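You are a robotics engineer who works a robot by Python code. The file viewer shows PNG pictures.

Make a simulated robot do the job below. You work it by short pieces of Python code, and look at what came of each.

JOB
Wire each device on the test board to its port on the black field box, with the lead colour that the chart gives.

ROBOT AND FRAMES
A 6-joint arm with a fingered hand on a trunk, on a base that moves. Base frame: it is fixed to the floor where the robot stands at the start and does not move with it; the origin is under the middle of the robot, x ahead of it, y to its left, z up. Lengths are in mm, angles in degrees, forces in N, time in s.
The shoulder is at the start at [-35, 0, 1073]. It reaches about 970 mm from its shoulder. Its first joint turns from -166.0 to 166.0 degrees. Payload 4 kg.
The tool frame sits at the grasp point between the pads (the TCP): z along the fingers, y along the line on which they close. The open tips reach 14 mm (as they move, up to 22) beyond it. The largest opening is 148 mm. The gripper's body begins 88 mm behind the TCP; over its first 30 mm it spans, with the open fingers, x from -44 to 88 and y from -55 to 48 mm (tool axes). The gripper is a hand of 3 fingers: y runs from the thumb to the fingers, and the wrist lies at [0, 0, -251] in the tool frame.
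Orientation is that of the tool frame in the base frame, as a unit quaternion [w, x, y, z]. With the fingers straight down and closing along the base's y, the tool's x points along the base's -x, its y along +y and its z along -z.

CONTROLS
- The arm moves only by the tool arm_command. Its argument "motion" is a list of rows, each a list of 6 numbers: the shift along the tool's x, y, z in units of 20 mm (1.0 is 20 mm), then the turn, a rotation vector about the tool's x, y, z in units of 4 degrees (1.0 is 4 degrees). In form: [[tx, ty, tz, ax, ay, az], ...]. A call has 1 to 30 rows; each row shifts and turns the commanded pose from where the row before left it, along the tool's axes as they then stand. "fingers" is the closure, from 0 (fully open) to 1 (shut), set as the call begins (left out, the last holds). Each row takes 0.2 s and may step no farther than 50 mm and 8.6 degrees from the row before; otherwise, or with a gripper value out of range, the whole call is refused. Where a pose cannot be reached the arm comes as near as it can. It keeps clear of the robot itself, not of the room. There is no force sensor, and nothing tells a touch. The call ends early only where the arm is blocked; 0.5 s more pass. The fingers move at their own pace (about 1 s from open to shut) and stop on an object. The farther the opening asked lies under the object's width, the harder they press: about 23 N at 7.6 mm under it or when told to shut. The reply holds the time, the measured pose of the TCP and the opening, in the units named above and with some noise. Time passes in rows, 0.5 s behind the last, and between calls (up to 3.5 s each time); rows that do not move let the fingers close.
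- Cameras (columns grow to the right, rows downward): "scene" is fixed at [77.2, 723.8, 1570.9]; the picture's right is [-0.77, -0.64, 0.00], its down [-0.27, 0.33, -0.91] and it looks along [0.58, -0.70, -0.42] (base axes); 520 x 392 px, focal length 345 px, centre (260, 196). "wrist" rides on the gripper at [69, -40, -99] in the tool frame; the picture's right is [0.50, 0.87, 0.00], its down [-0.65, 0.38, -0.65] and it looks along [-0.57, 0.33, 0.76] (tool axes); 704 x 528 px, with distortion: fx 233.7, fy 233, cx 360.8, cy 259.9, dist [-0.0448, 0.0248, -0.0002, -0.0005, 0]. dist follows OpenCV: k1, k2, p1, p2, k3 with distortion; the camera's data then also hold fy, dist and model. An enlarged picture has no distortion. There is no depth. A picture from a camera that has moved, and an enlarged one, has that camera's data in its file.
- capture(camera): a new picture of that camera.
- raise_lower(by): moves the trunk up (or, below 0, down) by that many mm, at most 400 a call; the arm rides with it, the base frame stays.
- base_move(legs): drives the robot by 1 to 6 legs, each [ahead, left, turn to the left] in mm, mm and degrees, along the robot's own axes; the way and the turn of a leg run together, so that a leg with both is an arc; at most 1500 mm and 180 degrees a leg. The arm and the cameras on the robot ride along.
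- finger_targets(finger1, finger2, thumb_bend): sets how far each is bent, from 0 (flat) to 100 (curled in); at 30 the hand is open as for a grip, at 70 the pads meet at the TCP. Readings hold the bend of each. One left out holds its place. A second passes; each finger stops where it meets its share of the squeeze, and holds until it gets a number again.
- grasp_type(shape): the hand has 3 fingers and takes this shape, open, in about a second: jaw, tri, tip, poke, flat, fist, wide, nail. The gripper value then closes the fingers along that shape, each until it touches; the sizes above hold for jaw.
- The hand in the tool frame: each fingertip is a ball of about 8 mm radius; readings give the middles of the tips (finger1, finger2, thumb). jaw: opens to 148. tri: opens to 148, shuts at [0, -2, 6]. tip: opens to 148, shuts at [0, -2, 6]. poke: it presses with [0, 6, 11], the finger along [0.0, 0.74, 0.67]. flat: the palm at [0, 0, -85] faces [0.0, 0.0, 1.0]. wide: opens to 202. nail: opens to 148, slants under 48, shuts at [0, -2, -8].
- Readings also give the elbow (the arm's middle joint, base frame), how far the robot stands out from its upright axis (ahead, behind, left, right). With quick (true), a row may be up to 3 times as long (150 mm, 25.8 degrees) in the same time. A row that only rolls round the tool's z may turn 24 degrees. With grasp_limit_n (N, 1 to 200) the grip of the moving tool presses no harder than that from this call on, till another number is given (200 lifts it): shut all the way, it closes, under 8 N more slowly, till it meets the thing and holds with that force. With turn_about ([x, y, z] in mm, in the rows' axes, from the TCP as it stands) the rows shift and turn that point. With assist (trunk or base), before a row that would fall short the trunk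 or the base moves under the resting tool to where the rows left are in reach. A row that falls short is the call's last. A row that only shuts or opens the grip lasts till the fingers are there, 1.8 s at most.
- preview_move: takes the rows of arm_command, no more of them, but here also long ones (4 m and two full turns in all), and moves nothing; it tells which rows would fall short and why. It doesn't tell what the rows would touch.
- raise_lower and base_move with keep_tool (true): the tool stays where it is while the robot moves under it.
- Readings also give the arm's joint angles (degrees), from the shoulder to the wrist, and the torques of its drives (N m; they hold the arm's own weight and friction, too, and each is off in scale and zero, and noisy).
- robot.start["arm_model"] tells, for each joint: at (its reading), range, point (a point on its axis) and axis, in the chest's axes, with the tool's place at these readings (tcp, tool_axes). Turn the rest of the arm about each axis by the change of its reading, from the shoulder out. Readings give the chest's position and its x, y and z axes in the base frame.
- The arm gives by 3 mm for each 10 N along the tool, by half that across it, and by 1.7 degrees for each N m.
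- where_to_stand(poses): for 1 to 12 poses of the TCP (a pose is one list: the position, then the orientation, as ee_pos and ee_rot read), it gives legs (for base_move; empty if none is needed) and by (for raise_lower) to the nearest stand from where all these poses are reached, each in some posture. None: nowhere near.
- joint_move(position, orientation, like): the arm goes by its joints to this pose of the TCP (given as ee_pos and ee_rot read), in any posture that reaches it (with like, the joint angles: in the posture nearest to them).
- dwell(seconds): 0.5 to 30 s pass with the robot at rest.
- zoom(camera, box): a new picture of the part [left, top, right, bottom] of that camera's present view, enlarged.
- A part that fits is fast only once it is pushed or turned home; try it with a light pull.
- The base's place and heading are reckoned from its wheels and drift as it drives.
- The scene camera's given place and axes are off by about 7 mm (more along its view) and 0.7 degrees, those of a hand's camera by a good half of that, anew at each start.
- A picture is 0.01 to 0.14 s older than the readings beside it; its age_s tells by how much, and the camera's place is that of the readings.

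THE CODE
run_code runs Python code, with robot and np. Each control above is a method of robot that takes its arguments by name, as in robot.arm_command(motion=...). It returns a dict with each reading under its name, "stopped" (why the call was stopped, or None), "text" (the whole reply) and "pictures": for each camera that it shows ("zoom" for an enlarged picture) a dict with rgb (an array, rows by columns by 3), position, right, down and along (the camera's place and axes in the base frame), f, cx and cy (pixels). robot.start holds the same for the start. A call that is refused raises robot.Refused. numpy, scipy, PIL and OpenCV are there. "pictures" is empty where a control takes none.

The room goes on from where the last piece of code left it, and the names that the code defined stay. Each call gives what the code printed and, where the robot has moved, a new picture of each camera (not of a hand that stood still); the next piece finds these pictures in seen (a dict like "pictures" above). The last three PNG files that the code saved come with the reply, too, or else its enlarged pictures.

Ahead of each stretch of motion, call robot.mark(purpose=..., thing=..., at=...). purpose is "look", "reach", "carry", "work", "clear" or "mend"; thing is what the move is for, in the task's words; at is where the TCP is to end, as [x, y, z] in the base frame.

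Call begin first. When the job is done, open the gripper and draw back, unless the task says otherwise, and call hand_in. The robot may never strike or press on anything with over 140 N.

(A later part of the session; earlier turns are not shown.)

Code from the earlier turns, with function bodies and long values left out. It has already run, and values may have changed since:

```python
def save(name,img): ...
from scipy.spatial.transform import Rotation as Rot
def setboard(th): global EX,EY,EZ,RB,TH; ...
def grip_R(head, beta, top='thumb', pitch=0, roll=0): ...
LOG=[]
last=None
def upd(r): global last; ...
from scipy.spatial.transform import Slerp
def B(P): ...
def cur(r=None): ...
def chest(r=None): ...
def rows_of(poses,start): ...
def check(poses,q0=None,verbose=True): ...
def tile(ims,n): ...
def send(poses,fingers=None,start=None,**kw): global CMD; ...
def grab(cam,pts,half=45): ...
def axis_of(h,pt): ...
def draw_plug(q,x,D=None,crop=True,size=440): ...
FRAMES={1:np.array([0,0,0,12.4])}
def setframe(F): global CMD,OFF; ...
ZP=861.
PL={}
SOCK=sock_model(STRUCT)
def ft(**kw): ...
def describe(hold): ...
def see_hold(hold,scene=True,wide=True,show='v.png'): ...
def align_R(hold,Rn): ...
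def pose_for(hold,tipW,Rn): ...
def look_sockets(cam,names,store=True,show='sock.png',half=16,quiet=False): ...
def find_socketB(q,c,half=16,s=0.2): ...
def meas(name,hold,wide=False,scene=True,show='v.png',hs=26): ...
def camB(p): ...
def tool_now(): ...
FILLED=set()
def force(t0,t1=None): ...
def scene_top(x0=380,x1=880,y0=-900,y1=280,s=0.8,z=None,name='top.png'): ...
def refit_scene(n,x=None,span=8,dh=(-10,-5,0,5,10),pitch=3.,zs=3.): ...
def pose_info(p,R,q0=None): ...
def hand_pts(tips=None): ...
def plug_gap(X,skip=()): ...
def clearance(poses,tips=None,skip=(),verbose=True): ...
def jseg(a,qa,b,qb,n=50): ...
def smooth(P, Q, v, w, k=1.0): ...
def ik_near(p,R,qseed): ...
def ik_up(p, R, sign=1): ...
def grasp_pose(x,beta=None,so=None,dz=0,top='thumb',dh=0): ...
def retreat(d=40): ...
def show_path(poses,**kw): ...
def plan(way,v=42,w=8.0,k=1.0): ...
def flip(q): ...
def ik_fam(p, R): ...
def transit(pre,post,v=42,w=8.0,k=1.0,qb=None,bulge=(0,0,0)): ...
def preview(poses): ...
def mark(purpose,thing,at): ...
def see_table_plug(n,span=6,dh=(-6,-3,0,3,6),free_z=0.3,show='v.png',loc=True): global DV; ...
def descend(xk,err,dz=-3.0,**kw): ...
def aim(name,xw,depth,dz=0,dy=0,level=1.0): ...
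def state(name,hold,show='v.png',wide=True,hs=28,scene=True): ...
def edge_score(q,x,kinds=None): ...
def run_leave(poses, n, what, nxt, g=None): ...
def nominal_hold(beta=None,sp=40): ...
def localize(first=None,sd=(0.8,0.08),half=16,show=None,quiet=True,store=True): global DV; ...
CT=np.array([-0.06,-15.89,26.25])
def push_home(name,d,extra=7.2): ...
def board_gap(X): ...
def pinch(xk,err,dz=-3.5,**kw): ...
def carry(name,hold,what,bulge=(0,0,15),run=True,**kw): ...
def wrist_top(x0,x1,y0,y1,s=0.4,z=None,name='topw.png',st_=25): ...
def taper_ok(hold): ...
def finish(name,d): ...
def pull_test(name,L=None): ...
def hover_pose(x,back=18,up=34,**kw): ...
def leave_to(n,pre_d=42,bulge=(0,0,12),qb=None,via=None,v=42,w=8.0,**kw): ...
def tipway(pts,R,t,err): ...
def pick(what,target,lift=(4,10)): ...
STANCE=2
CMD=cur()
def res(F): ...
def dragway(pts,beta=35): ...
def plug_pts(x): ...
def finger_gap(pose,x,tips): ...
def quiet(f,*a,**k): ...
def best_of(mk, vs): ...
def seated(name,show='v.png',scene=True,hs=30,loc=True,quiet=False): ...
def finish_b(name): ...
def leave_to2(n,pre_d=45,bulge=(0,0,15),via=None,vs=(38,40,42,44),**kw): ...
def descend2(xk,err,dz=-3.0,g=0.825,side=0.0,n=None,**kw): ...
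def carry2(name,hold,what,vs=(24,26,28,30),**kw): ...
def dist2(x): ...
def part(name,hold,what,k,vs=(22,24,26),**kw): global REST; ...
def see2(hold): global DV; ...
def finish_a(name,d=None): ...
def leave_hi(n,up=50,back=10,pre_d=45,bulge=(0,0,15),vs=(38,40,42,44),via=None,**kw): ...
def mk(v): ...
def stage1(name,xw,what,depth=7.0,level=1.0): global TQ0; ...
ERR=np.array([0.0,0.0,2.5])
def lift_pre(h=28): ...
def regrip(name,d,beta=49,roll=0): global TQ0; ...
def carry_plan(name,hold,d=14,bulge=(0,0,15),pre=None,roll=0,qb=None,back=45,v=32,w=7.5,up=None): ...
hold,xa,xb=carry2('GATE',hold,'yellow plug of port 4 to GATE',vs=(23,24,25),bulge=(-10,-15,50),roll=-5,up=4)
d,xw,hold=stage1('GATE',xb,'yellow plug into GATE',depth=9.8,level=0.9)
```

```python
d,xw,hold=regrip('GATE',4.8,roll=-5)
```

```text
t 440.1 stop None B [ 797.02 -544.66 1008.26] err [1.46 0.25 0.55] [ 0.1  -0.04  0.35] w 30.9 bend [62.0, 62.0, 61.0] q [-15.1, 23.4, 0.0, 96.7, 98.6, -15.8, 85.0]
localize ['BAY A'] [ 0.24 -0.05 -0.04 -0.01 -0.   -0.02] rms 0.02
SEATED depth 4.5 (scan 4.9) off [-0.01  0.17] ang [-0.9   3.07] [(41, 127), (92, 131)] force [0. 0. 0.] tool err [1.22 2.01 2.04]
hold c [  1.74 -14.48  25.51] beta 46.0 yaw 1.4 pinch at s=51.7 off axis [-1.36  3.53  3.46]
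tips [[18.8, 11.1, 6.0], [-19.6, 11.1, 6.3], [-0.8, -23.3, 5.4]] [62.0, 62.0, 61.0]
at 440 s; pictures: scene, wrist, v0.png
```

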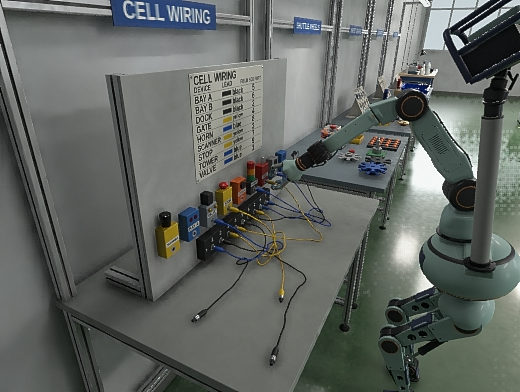

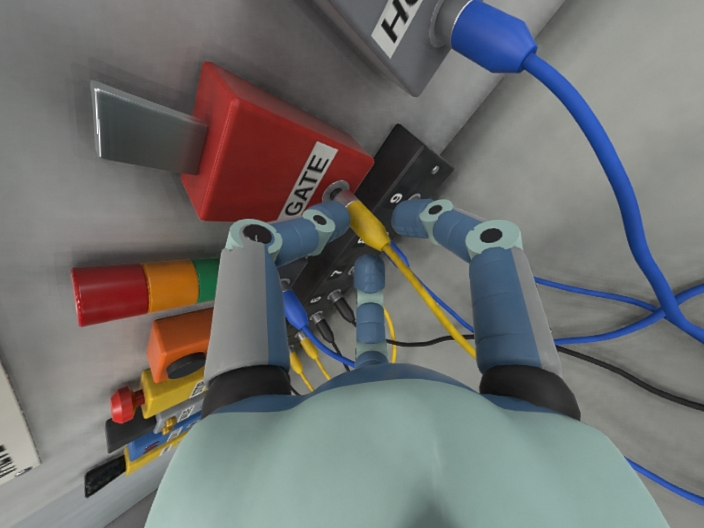

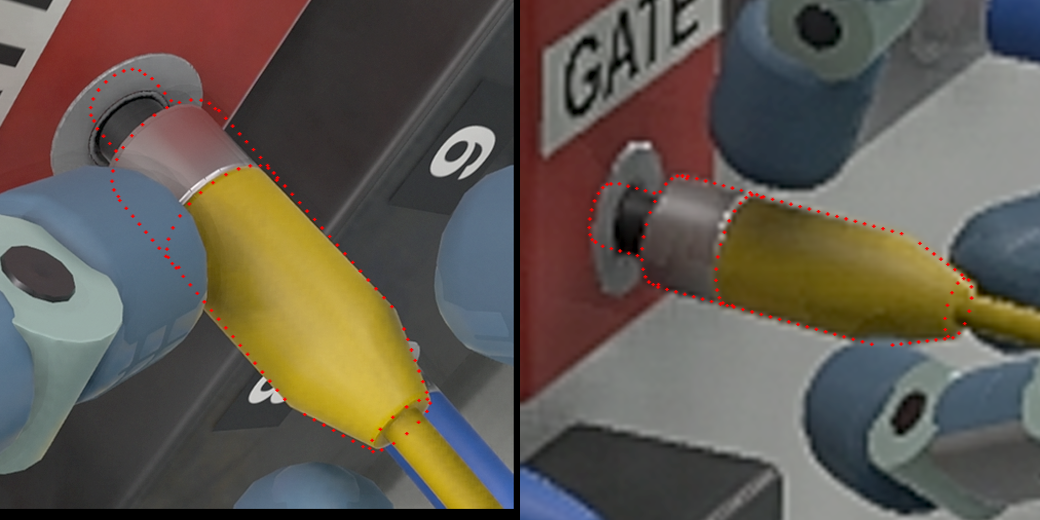

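```python
d,xw,hold=finish_a('GATE',4.7)
if d>9.3: d,xw,hold=pull_test('GATE',L=8.5)
```

```text
t 441.2 bend [70.0, 69.0, 65.0] w 7.3 tips [[10.8, 4.3, 1.9], [-10.6, 4.8, 2.3], [-0.3, -15.3, 5.4]] None
no sockets
SEATED depth 6.1 (scan 6.3) off [0.05 0.05] ang [0.9  0.59] [(44, 127), (51, 131)] force [ 3.11 -0.04 -1.71] tool err [2.26 0.22 1.42]
hold c [  0.6  -15.89  24.99] beta 48.4 yaw -0.7 pinch at s=50.7 off axis [-0.85  0.09  0.06]
tips [[10.8, 4.3, 1.9], [-10.6, 4.8, 2.3], [-0.3, -15.3, 5.4]] [70.0, 69.0, 65.0]
taper 50.7 -0.1 -0.9
t 442.7 stop None B [ 805.56 -546.34 1010.36] err [-2.6  -1.44  2.65] [0.07 0.14 0.06] w 8.5 bend [69.0, 69.0, 66.0] q [-14.9, 24.5, 0.0, 94.3, 103.7, -15.9, 79.6]
no sockets
SEATED depth 10.3 (scan 10.1) off [-0.11  0.02] ang [-0.72  0.05] [(31, 127), (44, 131)] force [12.79 -0.03 -0.3 ] tool err [-1.96  0.87  3.29]
hold c [  0.69 -11.85  22.89] beta 49.0 yaw 1.0 pinch at s=47.5 off axis [-0.13  0.71  0.62]
tips [[11.3, 6.9, 2.4], [-11.1, 6.9, 3.1], [0.0, -13.9, 4.9]] [69.0, 69.0, 66.0]
t 443.9 stop None B [ 803.21 -544.49 1008.96] err [3.54 0.41 1.25] [ 0.19 -0.16  0.32] w 5.5 bend [70.0, 70.0, 65.0] q [-15.0, 24.0, 0.0, 95.5, 100.2, -15.8, 83.2]
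no sockets
SEATED depth 11.2 (scan 10.9) off [ 0.11 -0.14] ang [ 0.64 -0.82] [(32, 127), (44, 131)] force [-0.95 -0.16 -2.67] tool err [3.23 0.44 2.2 ]
hold c [  0.68 -15.49  25.35] beta 50.0 yaw -0.4 pinch at s=51.2 off axis [-0.51  0.26  0.21]
tips [[11.6, 4.4, 2.0], [-10.8, 5.3, 1.3], [-0.4, -12.8, 2.6]] [70.0, 70.0, 65.0]
at 444 s; pictures: scene, wrist, v1.png, v0.png, v.png
```

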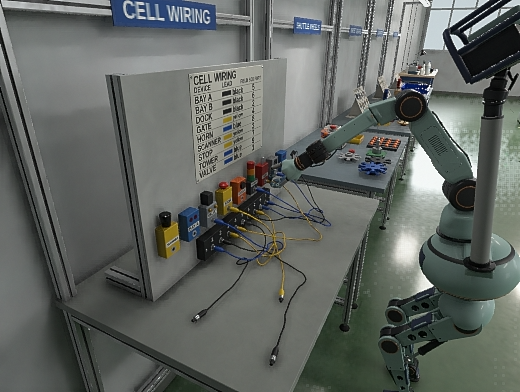

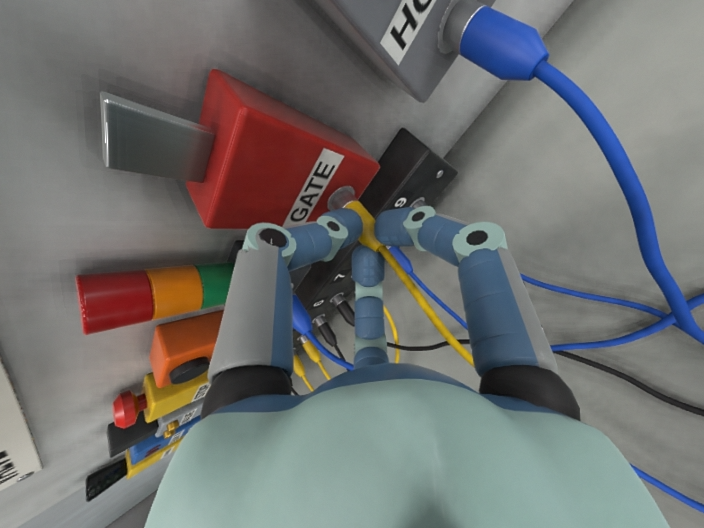

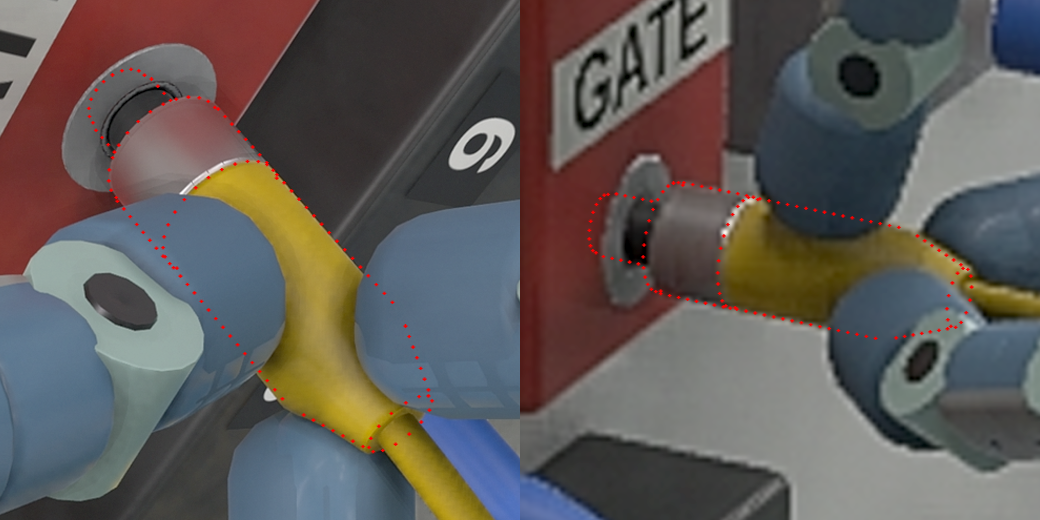

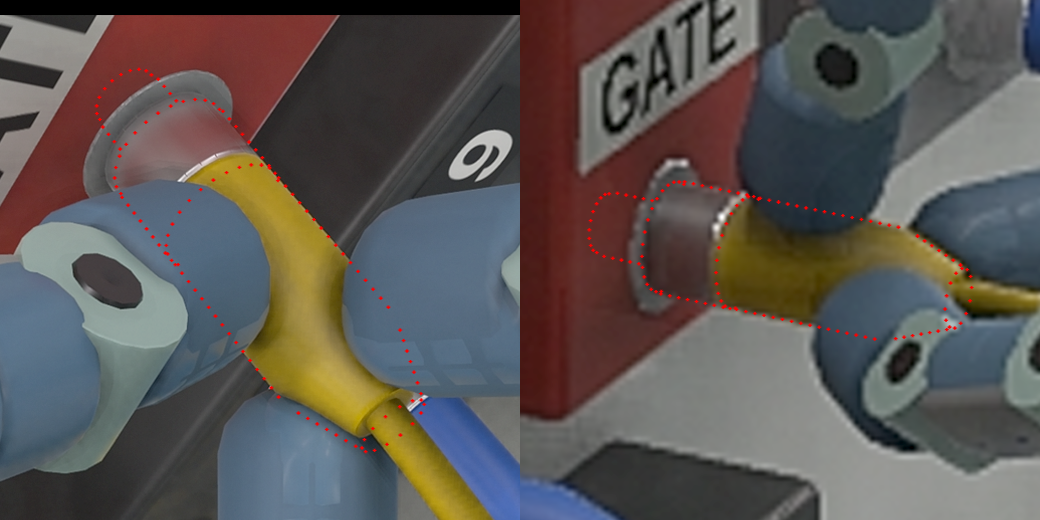

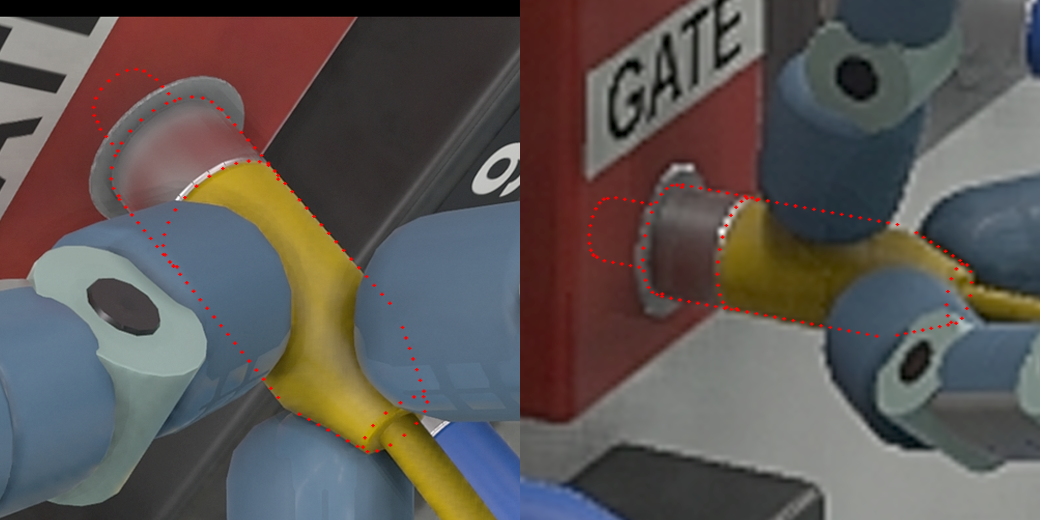

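```python
FILLED.add('GATE')
print(FRAMES,STANCE)
print({k:v for k,v in last.items() if k not in('pictures','text')})
```

```text
{1: array([ 1.33, -7.06,  3.84, 12.45]), 2: array([-3.49,  6.85,  3.84, 12.51])} 2
{'stopped': None, 't': 443.9, 'ee_pos': [898.6, -350.7, 1012.8], 'ee_rot': [-0.301, 0.721, -0.553, 0.289], 'width': 5.5, 'shape': 'fingers', 'bend': [70.0, 70.0, 65.0], 'fingertips': [[11.6, 4.4, 2.0], [-10.8, 5.3, 1.3], [-0.4, -12.8, 2.6]], 'joint angles': [-15.0, 24.0, 0.0, 95.5, 100.2, -15.8, 83.2], 'joint torques': [-0.36, -17.92, -0.63, -5.28, -0.06, 0.04, 0.02], 'elbow': [452.7, -519.2, 1361.6], "joints allow a turn about the tool's z of": [90.0, -260.0], 'trunk travel left (down, up)': [-225.0, 92.0], 'robot x, y, heading': [272.9, -606.4, 12.5], 'stands out': [689.0, 302.0, 353.0, 260.0], 'chest position': [207.6, -622.1, 1079.0], 'chest axes': [[0.9635, 0.208, -0.1687], [-0.2111, 0.9775, 0.0], [0.1649, 0.0356, 0.9857]]}
at 444 s; pictures: none, as the robot has not moved
```

```python
print(B([272.9,-606.4,0]),chest())
ims=[refit_scene('K1a'),refit_scene('Y1a',x=[545,-65,ZP,110,0],span=10),refit_scene('K2b')];save('v.png',tile(ims,3))
for dy in (400,440,480):
    print('dy',dy)
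    for n in('K1a','Y1a','K2b'):
        p,R=grasp_pose(PL[n],beta=42);q,ok=ik_fam(p-[0,dy,0],R);print('  ',n,ok,q.round(0))
    for nm,roll in(('BAY A',0),('SCANNER',0),('DOCK',5)):
        o=[]
        for b in(40,49):
            Rn=grip_R(0,b,roll=roll);q,ok=ik_fam(SOCK[nm]+[-10,-dy,0]-Rn@CT,Rn);o.append((ok,q.round(0)))
        print('  ',nm,o)
print([(l['t'],l['robot x, y, heading']) for i,l in enumerate(LOG) if i==0 or np.abs(np.array(l['robot x, y, heading'])-LOG[i-1]['robot x, y, heading']).max()>5])
```

```text
[ 136.97 -658.56   -3.84] (array([  69.82, -659.74, 1075.16]), array([[ 0.99,  0.01,  0.17],
       [-0.01,  1.  , -0.  ],
       [-0.17, -0.  ,  0.99]]))
K1a [719.71 118.3  855.17  79.42   0.01] [(109, 143)]
Y1a [546.27 -66.23 855.17 110.77   0.01] [(105, 143)]
K2b [475.04 142.44 855.17 100.14   0.02] [(122, 143)]
dy 400
   K1a True [-19.  47.   0.  75.  55.  41.  78.]
   Y1a True [ -3.  34.   0. 102.  46.  60.  39.]
   K2b True [-29.  30.   0. 112.  71.  37.  46.]
   BAY A [(True, array([-23.,  29.,   0.,  81., 141., -28.,  51.])), (True, array([-24.,  28.,   0.,  90., 107., -21.,  85.]))]
   SCANNER [(True, array([-32.,  37.,   0.,  68., 139., -38.,  56.])), (True, array([-33.,  35.,   0.,  77., 114., -31.,  81.]))]
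   DOCK [(True, array([ 11.,  24.,   0.,  89.,  35.,  22., 142.])), (True, array([11., 23.,  0., 98., 83., 13., 95.]))]
dy 440
   K1a True [-15.  45.   0.  78.  57.  43.  73.]
   Y1a True [  2.  34.   0. 102.  44.  63.  36.]
   K2b True [-24.  28.   0. 116.  70.  39.  42.]
   BAY A [(True, array([-19.,  27.,   0.,  84., 144., -25.,  46.])), (True, array([-20.,  26.,   0.,  93., 104., -17.,  86.]))]
   SCANNER [(True, array([-29.,  33.,   0.,  74., 139., -34.,  55.])), (True, array([-30.,  32.,   0.,  83., 111., -27.,  83.]))]
   DOCK [(True, array([ 15.,  26.,   0.,  87.,  40.,  25., 136.])), (True, array([16., 24.,  0., 95., 80., 17., 96.]))]
dy 480
   K1a True [-12.  43.   0.  81.  58.  45.  69.]
   Y1a True [  6.  34.   0. 101.  42.  65.  34.]
   K2b True [-19.  27.   0. 119.  69.  42.  38.]
   BAY A [(True, array([-15.,  25.,   0.,  87., 148., -22.,  39.])), (True, array([-16.,  24.,   0.,  96., 101., -13.,  87.]))]
   SCANNER [(True, array([-25.,  31.,   0.,  79., 140., -30.,  52.])), (True, array([-26.,  29.,   0.,  88., 108., -23.,  84.]))]
   DOCK [(True, array([ 19.,  27.,   0.,  84.,  42.,  28., 131.])), (True, array([20., 26.,  0., 93., 77., 21., 97.]))]
[(1.8, [131.1, 27.1, 12.1]), (222.0, [272.8, -606.4, 12.5])]
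at 444 s; pictures: v.png
```

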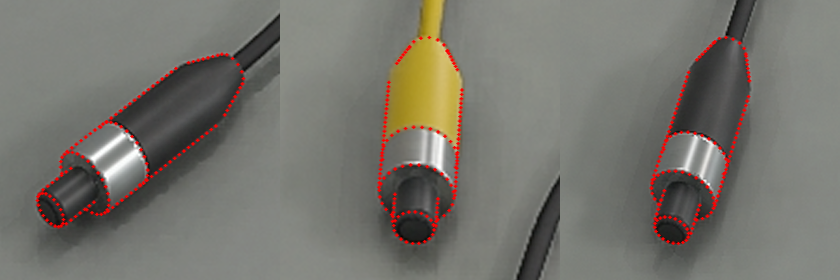

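```python
tgt=(np.array([690.,-490,1050]),grip_R(-25,44))
for hd in(-20,0,30,45):
    print(hd,ik_fam(np.array([690.,-490,1050]),grip_R(hd,44)))
tgt=(np.array([690.,-490,1050]),grip_R(45,43))
poses=best_of(lambda v:[CMD]+transit([retreat(50)],[tgt],bulge=(0,0,5),v=v,w=min(8.2,v/42*8)),(34,36,38,40,42))
show_path(poses,skip=('GATE',))
clearance([(tgt[0]+[0,y,0],tgt[1]) for y in np.arange(0,470,20)])
```

```text
-20 (array([-30.59,  14.53,   0.  , 102.49, 115.96, -41.11,  94.42]), True)
0 (array([-24.26,   9.46,   0.  , 109.67, 115.81, -21.34,  77.24]), True)
30 (array([-11.87,   8.56,   0.  , 110.12,  50.23,  14.84, 115.73]), True)
45 (array([ -6.5 ,  11.35,   0.  , 105.63,  58.28,  29.8 ,  94.59]), True)
ok True min j5 2.5 step 13.0 v 34 n 11
ik ok True n 11 end [ -7.  11.   0. 105.  55.  30.  98.] min [-16.  10.   0.  96.  55. -17.  83.] max [ -7.  24.   0. 110. 101.  30.  98.] maxstep 13.0
clearance {'board': (19.0, 'tip', 0), 'table': (142.9, 'tip', 0), 'plugs': (51.3, 'j2', 0)}
[[ 800. -545. 1008.  -15.   24.   96.   98.  -16.   86.]
 [ 766. -541. 1040.  -16.   17.  102.  101.  -16.   83.]
 [ 741. -527. 1051.  -14.   12.  108.   92.   -4.   83.]
 [ 722. -513. 1053.  -10.   10.  110.   75.    9.   92.]
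 [ 703. -500. 1052.   -8.   10.  108.   64.   21.   95.]
 [ 690. -490. 1050.   -7.   11.  105.   55.   30.   98.]]
clearance {'board': (112.8, 'cam', 0), 'table': (186.4, 'tip', 0), 'plugs': (88.5, 'tip', 3)}
at 444 s; pictures: none, as the robot has not moved
```

```python
mark('clear','yellow plug in GATE',tgt[0])
r=send(poses,fingers=0.81)
mark('reach','black lead of port 5, free plug',tgt[0]+[0,440,0])
r=upd(robot.base_move(legs=[[0,440,0]]));print(r['text'][:900])
STANCE=3;FRAMES[3]=FRAMES[2].copy();CMD=cur();DV=None
print(CMD[0],B(list(r['robot x, y, heading'][:2])+[0]))
ob=look_sockets('wrist',['SCANNER','BAY A','DOCK'],half=30,store=False)
```

```text
t 446.1 stop None B [ 739.1  -525.04 1053.66] err [ 49.1  -35.04   3.66] [  0.45  -8.04 -29.36] w 27.7 bend [63.0, 63.0, 63.0] q [-12.9, 11.8, 0.0, 108.2, 102.7, -1.5, 71.0]
t: 450.5
ee_pos: [741.6, 73.2, 1056.5]
ee_rot: [-0.348, 0.782, -0.456, 0.243]
width: 27.7
shape: jaw
bend: [63.0, 63.0, 63.0]
fingertips: [[19.0, 10.8, 5.7], [-18.9, 10.8, 5.8], [0.0, -22.0, 6.2]]
joint angles: [-12.9, 11.8, 0.0, 108.2, 102.7, -1.5, 71.0]
joint torques: [-0.62, -16.2, -0.64, -6.95, -0.05, 0.36, -0.03]
elbow: [305.5, -135.4, 1406.7]
trunk travel left (down, up): [-225.0, 92.0]
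robot x, y, heading: [179.7, -190.3, 12.1]
stands out: [635.0, 302.0, 352.0, 260.0]
chest position: [115.5, -203.5, 1078.1]
chest axes: [[0.9635, 0.208, -0.1686], [-0.2109, 0.9775, 0.0006], [0.1649, 0.0349, 0.9857]]
[ 741.77  -96.64 1052.66] [ 136.13 -232.15   -3.84]
SCANNER outer [  0.   -19.66  14.69] 11.14 0.22 inner [  0.   -20.48  14.  ] 5.0 0.39 m 0.5
BAY A outer [ 0.   -6.37  0.69] 10.51 1.0 inner [ 0.   -6.17  0.44] 4.94 1.0 m 0.97
at 450 s; pictures: scene, wrist
```

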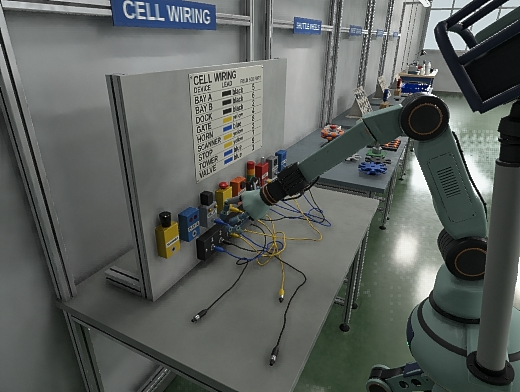

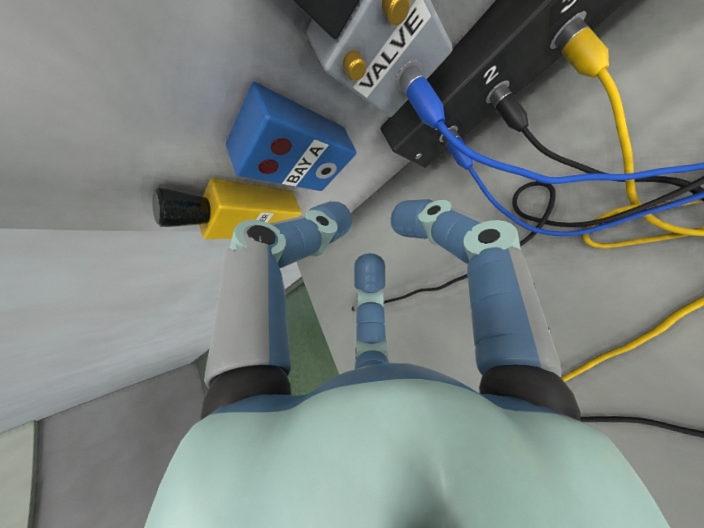

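```python
print(LOG[-2]['text'][:700])
_send=send
def send(poses,fingers=None,start=None,**kw):
    global CMD
    r=_send(poses,fingers=fingers,start=start,**kw)
    p,R=cur()
    if np.linalg.norm(p-CMD[0])>14 or np.degrees(Rot.from_matrix(R@CMD[1].T).magnitude())>4:
        print(r['text'][:400]);CMD=(p-ERR,R);raise RuntimeError('fell short')
    return r
qs,im=scene_top(380,880,-900,200)
F=FRAMES[3].copy();F[:3]+=RB@np.array([0,-6.2,0]);FRAMES[3]=F;setframe(F)
ob=look_sockets('wrist',['BAY A','DOCK'],half=16,store=True)
ims=[]
for nm in('VALVE','2','3'):
    x=np.r_[SOCK[nm]+[10.3-20,0,0],0,1.]
    q=camB(grab('wrist',[x[:3]-8*axis_of(0,0)],half=34)[0]);ims.append(draw_plug(q,x,size=420))
save('v.png',tile(ims,3))
```

```text
t: 446.1
ee_pos: [831.8, -345.6, 1057.5]
ee_rot: [-0.348, 0.783, -0.456, 0.243]
width: 27.7
shape: jaw
bend: [63.0, 63.0, 63.0]
fingertips: [[19.0, 10.8, 5.7], [-18.9, 10.8, 5.8], [0.0, -22.0, 6.2]]
joint angles: [-12.9, 11.8, 0.0, 108.2, 102.7, -1.5, 71.0]
joint torques: [-0.46, -16.52, -0.67, -6.86, -0.02, 0.3, -0.02]
elbow: [394.2, -555.1, 1405.7]
out of reach, approached as far as the arm can: row 6 (row 6: the arm can't take that pose from this posture; short by 7.0 mm and 4.0 degrees)
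joints allow a turn about the tool's z of: [160.0, -290.0]
trunk travel left (down, up): [-225.0, 92.0]
robot x, y, heading: [272.8, -606.4, 12.5]
stands out: [635.0, 302.0, 353.0, 260.0]
chest position: 
BAY A outer [ 0.   -0.12  0.67] 10.5 1.0 inner [0.   0.07 0.42] 4.94 1.0 m 0.97
at 450 s; pictures: top.png, sock.png, v.png
```

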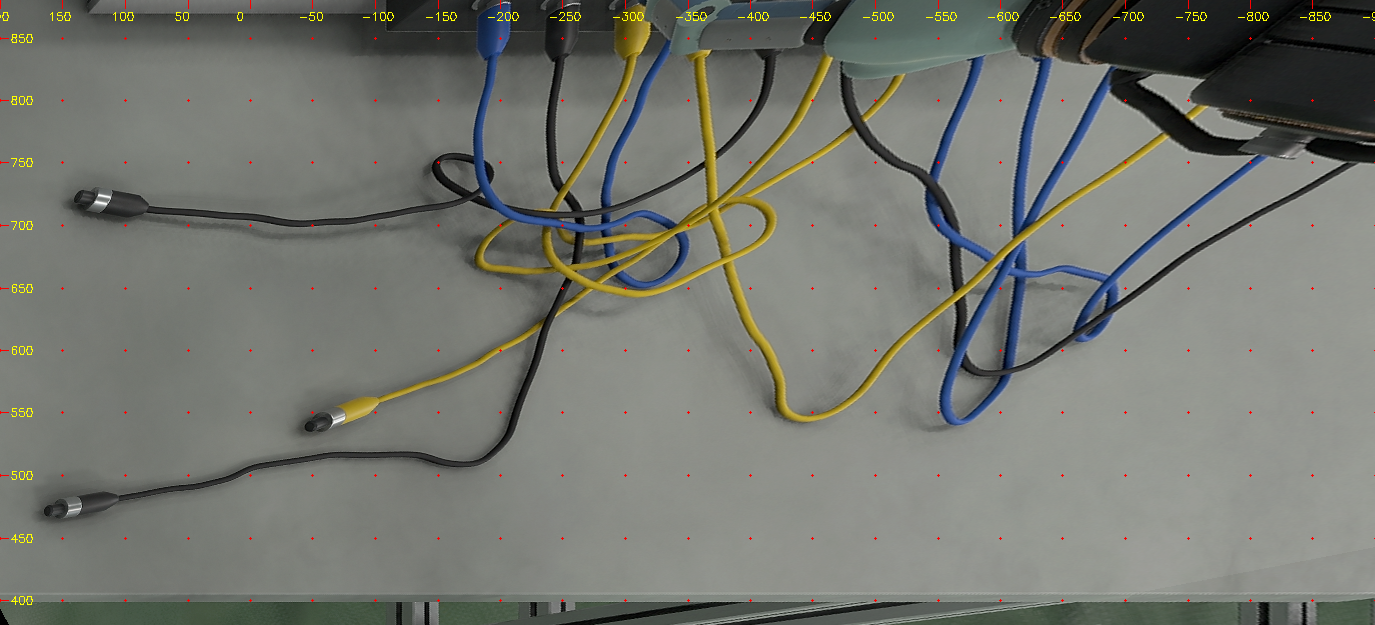

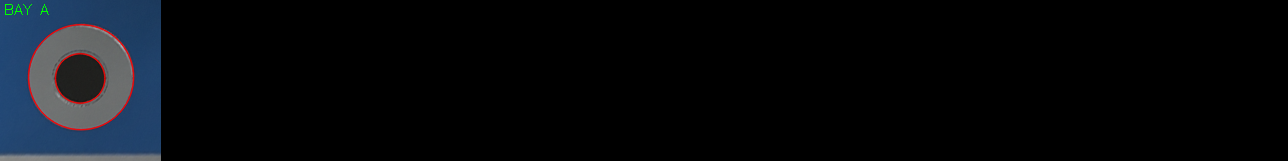

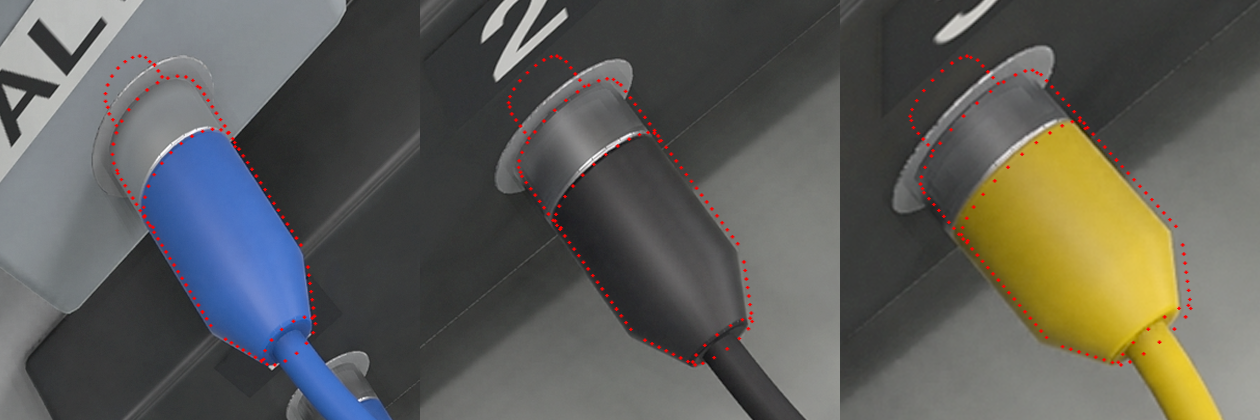

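```python
def pv_ok(ps):
    rows=rows_of(ps,CMD)
    t=robot.preview_move(motion=rows[:30])['text'];return t.startswith('every row is in reach'),t
def best_of(mk,vs):
    out=[]
    for v in vs:
        ps=quiet(mk,v);ok,Qs=check(ps,verbose=False);st=np.abs(np.diff(Qs,axis=0)).max()
        out.append((bool(ok and st<20 and pv_ok(ps)[0]),min(np.abs(Qs[1:,5]).min(),3.5),-st,v,ps))
    out.sort(key=lambda o:o[:3],reverse=True);o=out[0];print('ok',[k[0] for k in out],'min j5 %.1f step %.1f'%(o[1],-o[2]),'v',o[3],'n',len(o[4]));assert o[0]
    return o[4]
CMD=(cur()[0]-ERR,cur()[1])
refit_scene('K1a')
hv=hover_pose(PL['K1a'],back=18,up=32,beta=42);hv=(hv[0]-ERR,hv[1])
poses=best_of(lambda v:transit([],[(hv[0]+[0,0,18]-6*axis_of(PL['K1a'][3],0),hv[1]),hv],bulge=(-15,0,15),v=v,w=min(8.2,v/42*8)),(34,36,38,40,42))
show_path(poses)
```

```text
K1a [719.75 118.3  855.17  79.46   0.02] [(106, 143)]
ok [True, True, True, True, True] min j5 1.4 step 8.1 v 40 n 10
ik ok True n 10 end [-14.  41.   0.  80.  55.  45.  75.] min [-14.  12.   0.  80.  55.  -2.  69.] max [-12.  41.   0. 109. 103.  45.  76.] maxstep 8.1
clearance {'board': (43.0, 'cam', 9), 'table': (26.1, 'tip', 9), 'plugs': (57.9, 'tip', 0)}
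[[ 737.  -80. 1045.  -13.   12.  109.  102.    1.   69.]
 [ 721.  -40. 1021.  -12.   15.  109.   88.   13.   73.]
 [ 711.   -1.  993.  -12.   20.  104.   77.   24.   74.]
 [ 709.   37.  958.  -12.   28.   95.   66.   34.   75.]
 [ 712.   75.  914.  -14.   38.   82.   55.   45.   76.]]
at 450 s; pictures: scene, wrist, 2877_zoom.png
```

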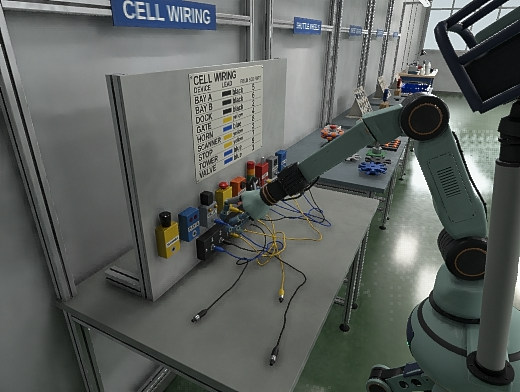

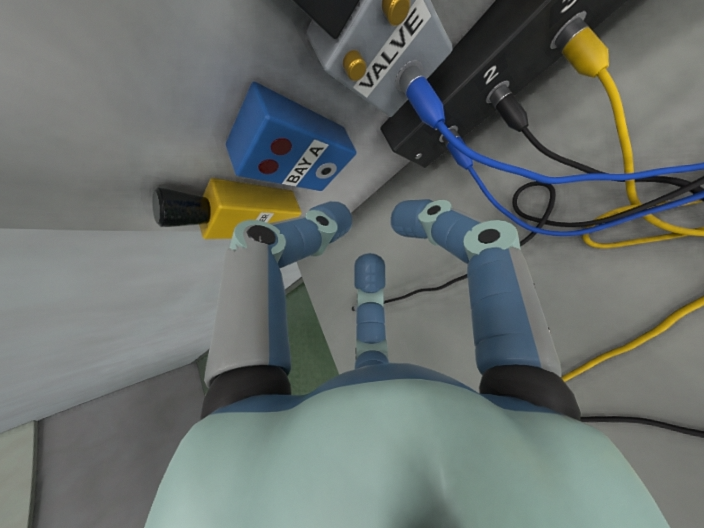

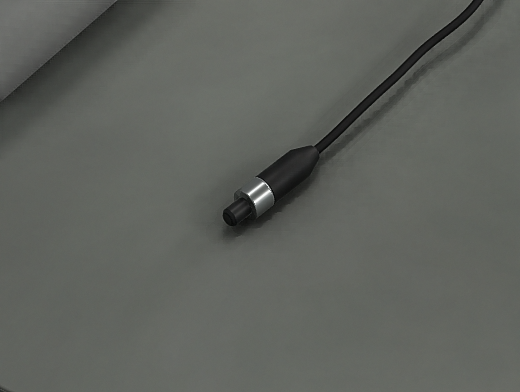

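```python
xk,err=run_leave(poses,'K1a','','black lead of port 5, free plug',g=0.81)
ob=look_sockets('wrist',['SCANNER','BAY A'],half=16,store=True)
```

```text
t 452.8 stop None B [711.85  87.67 900.46] err [-1.39  4.38  3.77] [-0.13  0.2  -0.18] w 27.7 bend [63.0, 63.0, 63.0] q [-14.7, 40.4, 0.0, 80.5, 54.7, 44.7, 75.7]
[[19.0, 10.8, 5.7], [-18.9, 10.8, 5.8], [0.0, -22.0, 6.2]]
K1a [720.41 119.05 855.58  79.36   0.56] [(82, 129)] moved [ 0.66  0.75  0.41 -0.1   0.54] tool err [-2.91  3.76  4.33]
at 453 s; pictures: scene, wrist, v.png
```

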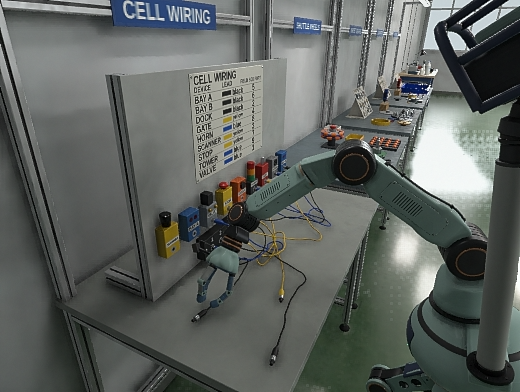

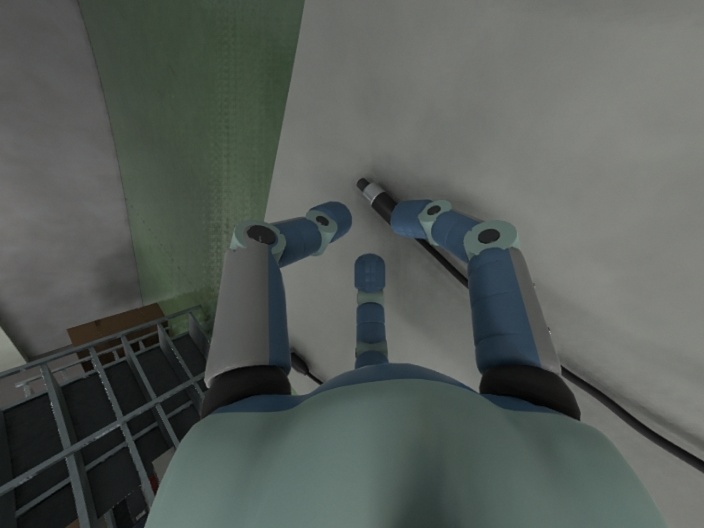

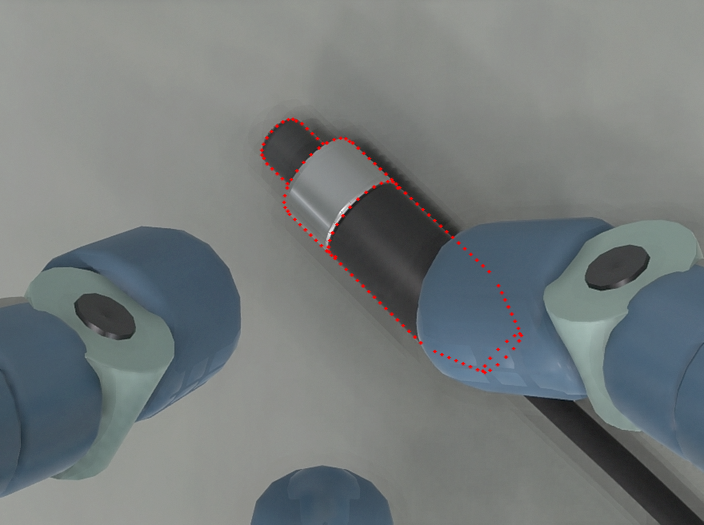

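```python
e0=np.array([0.5,0,2.0])
CMD=(CMD[0]+err-e0,CMD[1]);err=e0.copy();ERR=np.array([0.5,0,2.0])
ok=descend2(xk,err,n='K1a',beta=43,dz=-3.3,g=0.825);print(ok)
if ok: hold,xw=pick('black plug of port 5 to BAY A','BAY A')
```

```text
t 454.3 stop None B [717.8   97.41 862.96] err [ 1.27 -3.63  0.99] [-0.46 -0.07 -0.21] w 26.3 bend [64.0, 64.0, 63.0] q [-15.3, 45.2, 0.0, 78.1, 57.9, 43.0, 72.4]
[[16.5, 9.2, 5.0], [-17.2, 8.7, 5.1], [-0.4, -20.3, 6.0]] [array([733.7,  90.8, 855.2]), array([700.7,  97.5, 855.4])] [ 1.6  -3.88  3.13]
K1a [721.27 117.36 855.57  79.15   0.39] [(78, 129)] moved [ 0.86 -1.69 -0.01 -0.21 -0.17] tool err [ 1.6  -3.88  3.13]
hold c [-0.68 -8.57 20.86] beta 42.3 yaw 0.1 pinch at s=43.6 off axis [0.38 0.06 0.07]
True
t 455.2 bend [67.0, 67.0, 63.0] w 15.3 tips [[12.3, 5.8, 4.8], [-14.9, 6.2, 5.3], [-0.4, -20.3, 6.0]] None
t 456.0 stop None B [720.98  99.27 872.76] err [ 4.45 -1.77  0.79] [-0.44  0.03 -0.17] w 15.3 bend [67.0, 66.0, 63.0] q [-15.4, 44.5, 0.0, 77.9, 57.1, 43.4, 73.7]
t 456.9 bend [69.0, 68.0, 63.0] w 11.7 tips [[13.4, 2.7, 4.6], [-13.5, 3.3, 3.7], [-0.4, -20.3, 6.0]] None
plug [722.56 121.29 867.39  79.05   2.3 ] [(68, 129)]
hold c [ -0.74 -12.82  19.59] beta 40.3 yaw 0.2 pinch at s=42.1 off axis [ 0.78 -0.99 -1.17]
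at 457 s; pictures: scene, wrist, v.png
```

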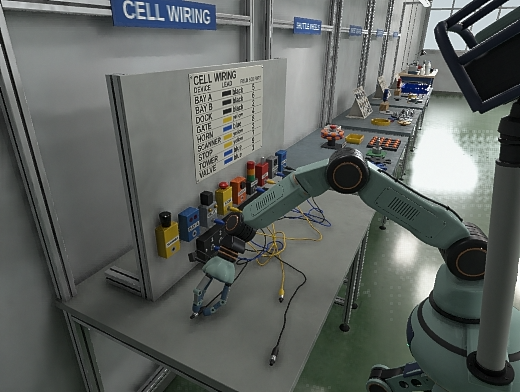

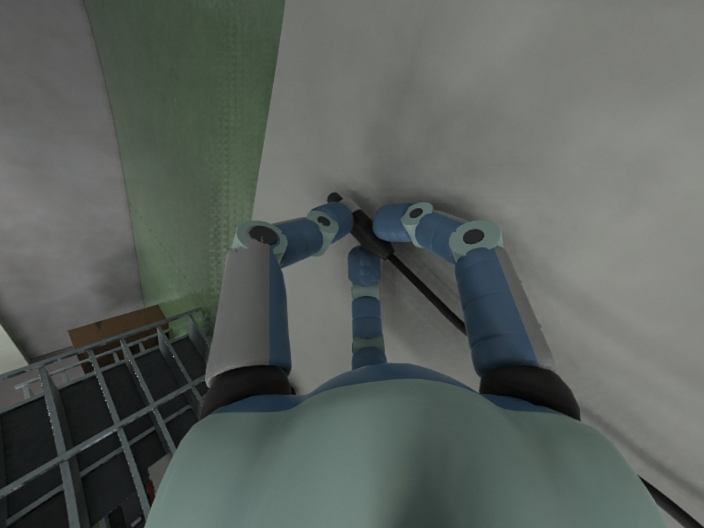

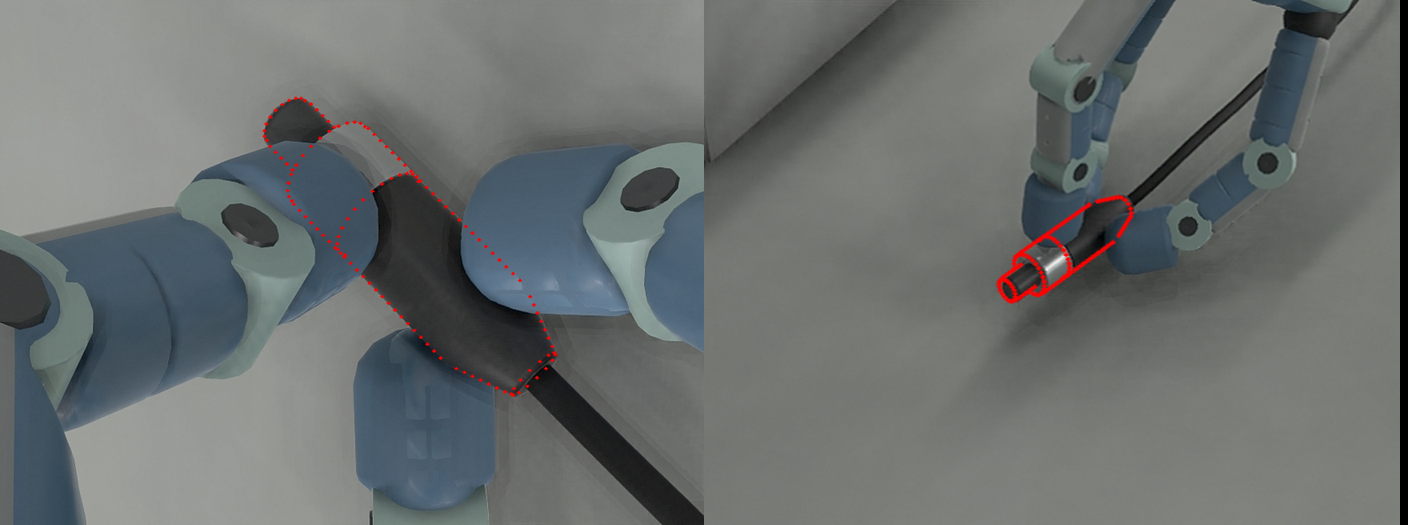

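```python
DV=None
e=tool_now()[0]-CMD[0];print(e)
CMD=(CMD[0]+e-ERR,CMD[1])
for roll in (0,):
    ps=best_of(lambda v:carry('BAY A',hold,'',v=v,w=min(8,v/26*7.5),run=False,bulge=(-15,0,15),roll=roll),(21,22,23,24,25,26,27))
    show_path(ps)
```

```text
[ 2.53 -2.19  1.15]
ok [True, True, False, False, False, False, False] min j5 1.3 step 12.9 v 26 n 15
ik ok True n 15 end [-20.  25.   0.  90. 138. -23.  52.] min [-22.  18.   0.  78.  57. -23.  52.] max [-15.  44.   0. 107. 138.  44.  75.] maxstep 12.9
clearance {'board': (25.6, 'tip', 14), 'table': (11.9, 'tip', 0), 'plugs': (56.8, 'j3', 14)}
[[ 719.   99.  876.  -15.   44.   79.   58.   44.   73.]
 [ 717.   90.  907.  -15.   39.   84.   60.   41.   75.]
 [ 713.   65.  935.  -15.   31.   96.   73.   29.   73.]
 [ 713.   38.  959.  -17.   24.  104.   86.   17.   71.]
 [ 717.   11.  980.  -19.   20.  107.   99.    5.   70.]
 [ 726.  -17.  996.  -21.   18.  106.  115.   -8.   65.]
 [ 746.  -43. 1008.  -22.   20.   98.  129.  -20.   61.]
 [ 784.  -46. 1010.  -20.   25.   90.  138.  -23.   52.]]
at 457 s; pictures: scene, wrist
```

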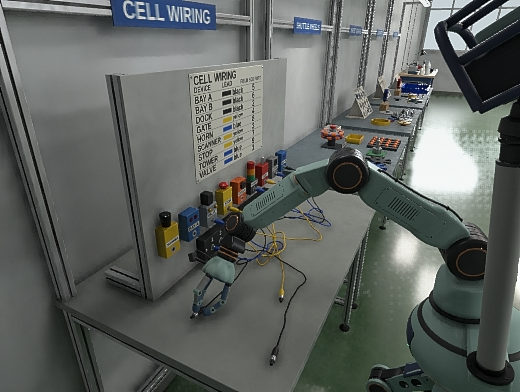

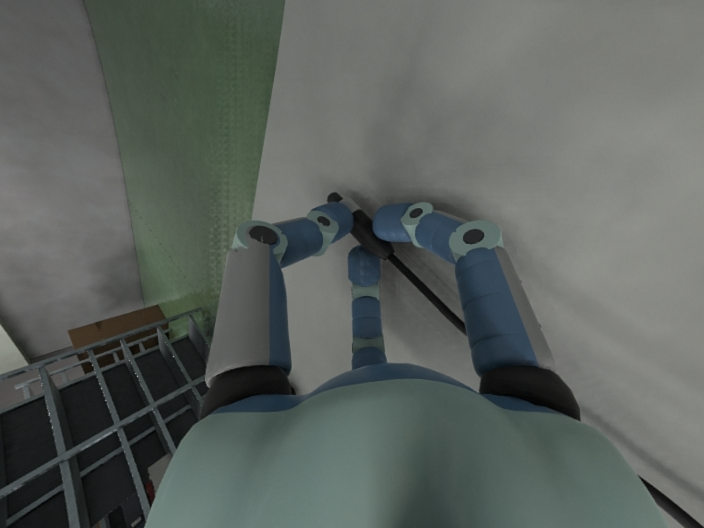

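```python
def straddle(ps):
    # retime the rows so that the fifth joint passes zero midway between two rows
    ok,Qs=check(ps,verbose=False);j=Qs[:,5];k=np.where(j[:-1]*j[1:]<0)[0]
    if len(k)!=1: return ps
    k=k[0];s0=k+j[k]/(j[k]-j[k+1]);N=len(ps)
    al=[CMD]+list(ps);P=np.array([p for p,R in al]);S=Slerp(np.arange(N+1),Rot.from_matrix([R for p,R in al]))
    m=np.floor(s0)+0.5;t=np.interp(np.arange(1,N+1),[0,m,N],[0,s0,N])
    return [(np.array([np.interp(u,np.arange(N+1),P[:,i]) for i in range(3)]),S(u).as_matrix()) for u in t]
def best_of(mk,vs):
    out=[]
    for v in vs:
        ps=straddle(quiet(mk,v));ok,Qs=check(ps,verbose=False);st=np.abs(np.diff(Qs,axis=0)).max()
        try: good_=bool(ok and st<20 and pv_ok(ps)[0]) and np.linalg.norm(np.array(rows_of(ps,CMD))[:,3:],axis=1).max()<2.14
        except Exception as e: good_=False
        out.append((bool(good_),round(min(np.abs(Qs[1:,5]).min(),3.0),1),-st,v,ps))
    out.sort(key=lambda o:o[:3],reverse=True);o=out[0];print('ok',[k[0] for k in out],'min j5 %.1f step %.1f'%(o[1],-o[2]),'v',o[3],'n',len(o[4]));assert o[0]
    return o[4]
ps=best_of(lambda v:carry('BAY A',hold,'',v=v,w=min(8,v/26*7.5),run=False,bulge=(-15,0,15),roll=0),(22,23,24,25,26,27))
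show_path(ps)
```

```text
ok [True, True, True, True, False, False] min j5 2.9 step 11.4 v 24 n 16
ik ok True n 16 end [-20.  25.   0.  90. 138. -23.  52.] min [-22.  18.   0.  78.  57. -23.  52.] max [-15.  44.   0. 107. 138.  44.  75.] maxstep 11.4
clearance {'board': (25.6, 'tip', 15), 'table': (11.5, 'tip', 0), 'plugs': (56.8, 'j3', 15)}
[[ 719.   99.  876.  -15.   44.   79.   58.   44.   73.]
 [ 717.   92.  905.  -15.   39.   83.   59.   42.   75.]
 [ 714.   69.  931.  -15.   32.   94.   71.   31.   73.]
 [ 713.   44.  954.  -16.   25.  102.   83.   20.   71.]
 [ 715.   19.  974.  -18.   21.  106.   95.    9.   70.]
 [ 722.   -7.  991.  -20.   19.  107.  111.   -3.   65.]
 [ 733.  -33. 1004.  -22.   18.  103.  122.  -15.   64.]
 [ 772.  -46. 1010.  -21.   23.   92.  136.  -22.   55.]]
at 457 s; pictures: scene, wrist
```

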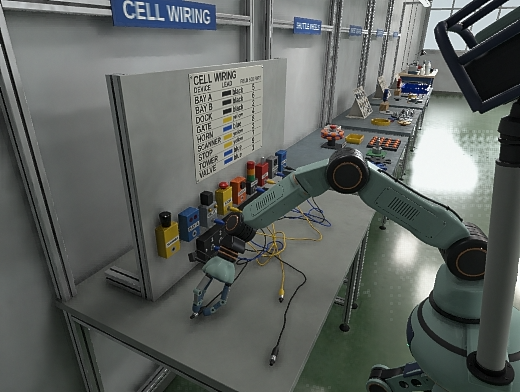

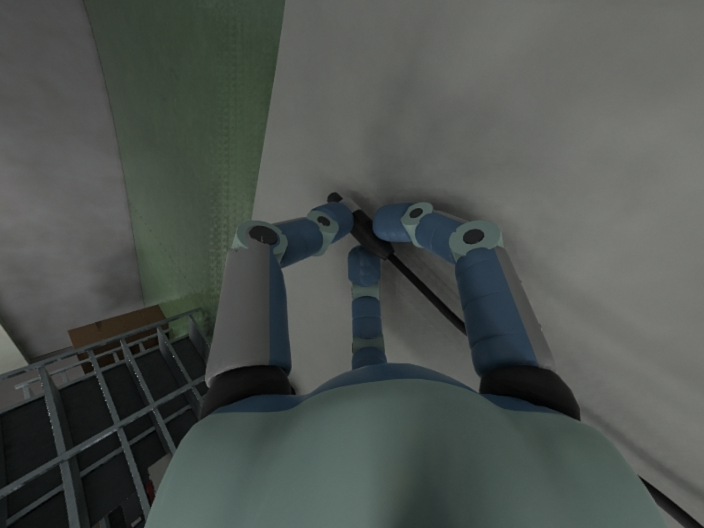

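```python
mark('carry','black plug of port 5 to BAY A',ps[-1][0])
r=send(ps);print(r['fingertips'])
DV=None;ob=look_sockets('wrist',['BAY A','SCANNER'],half=16,store=False,show=None)
localize('BAY A');hold,xa,xb=meas('BAY A',hold,wide=True);print(tool_now()[0]-CMD[0])
qs,im=scene_top(380,880,-600,250)
```

```text
t 460.6 stop None B [ 785.22  -46.51 1009.96] err [ 1.17 -0.38  0.33] [-0.04  0.38  0.21] w 11.8 bend [69.0, 68.0, 63.0] q [-20.1, 24.8, 0.0, 88.8, 140.3, -23.3, 49.9]
[[13.4, 2.7, 4.6], [-13.5, 3.3, 3.7], [-0.4, -20.3, 6.0]]
BAY A outer [ 0.   -0.01  2.5 ] 10.42 1.0 inner [0.   0.15 2.22] 4.91 1.0 m 0.97
localize ['BAY A'] [-0.74 -0.68 -1.12 -0.02  0.03 -0.  ] rms 0.08
wrist: tip [-15.66   0.74   0.19] ang [1.23 0.51] [(68, 129)]
both: tip [-15.84   0.69   0.24] ang [ 1.63 -0.25] [(69, 129), (61, 129)]
hold c [ -0.4  -13.08  18.96] beta 39.6 yaw -0.8 pinch at s=41.8 off axis [ 0.04 -0.75 -0.91]
[-0.92  0.57  1.47]
at 461 s; pictures: scene, wrist, v.png, top.png
```

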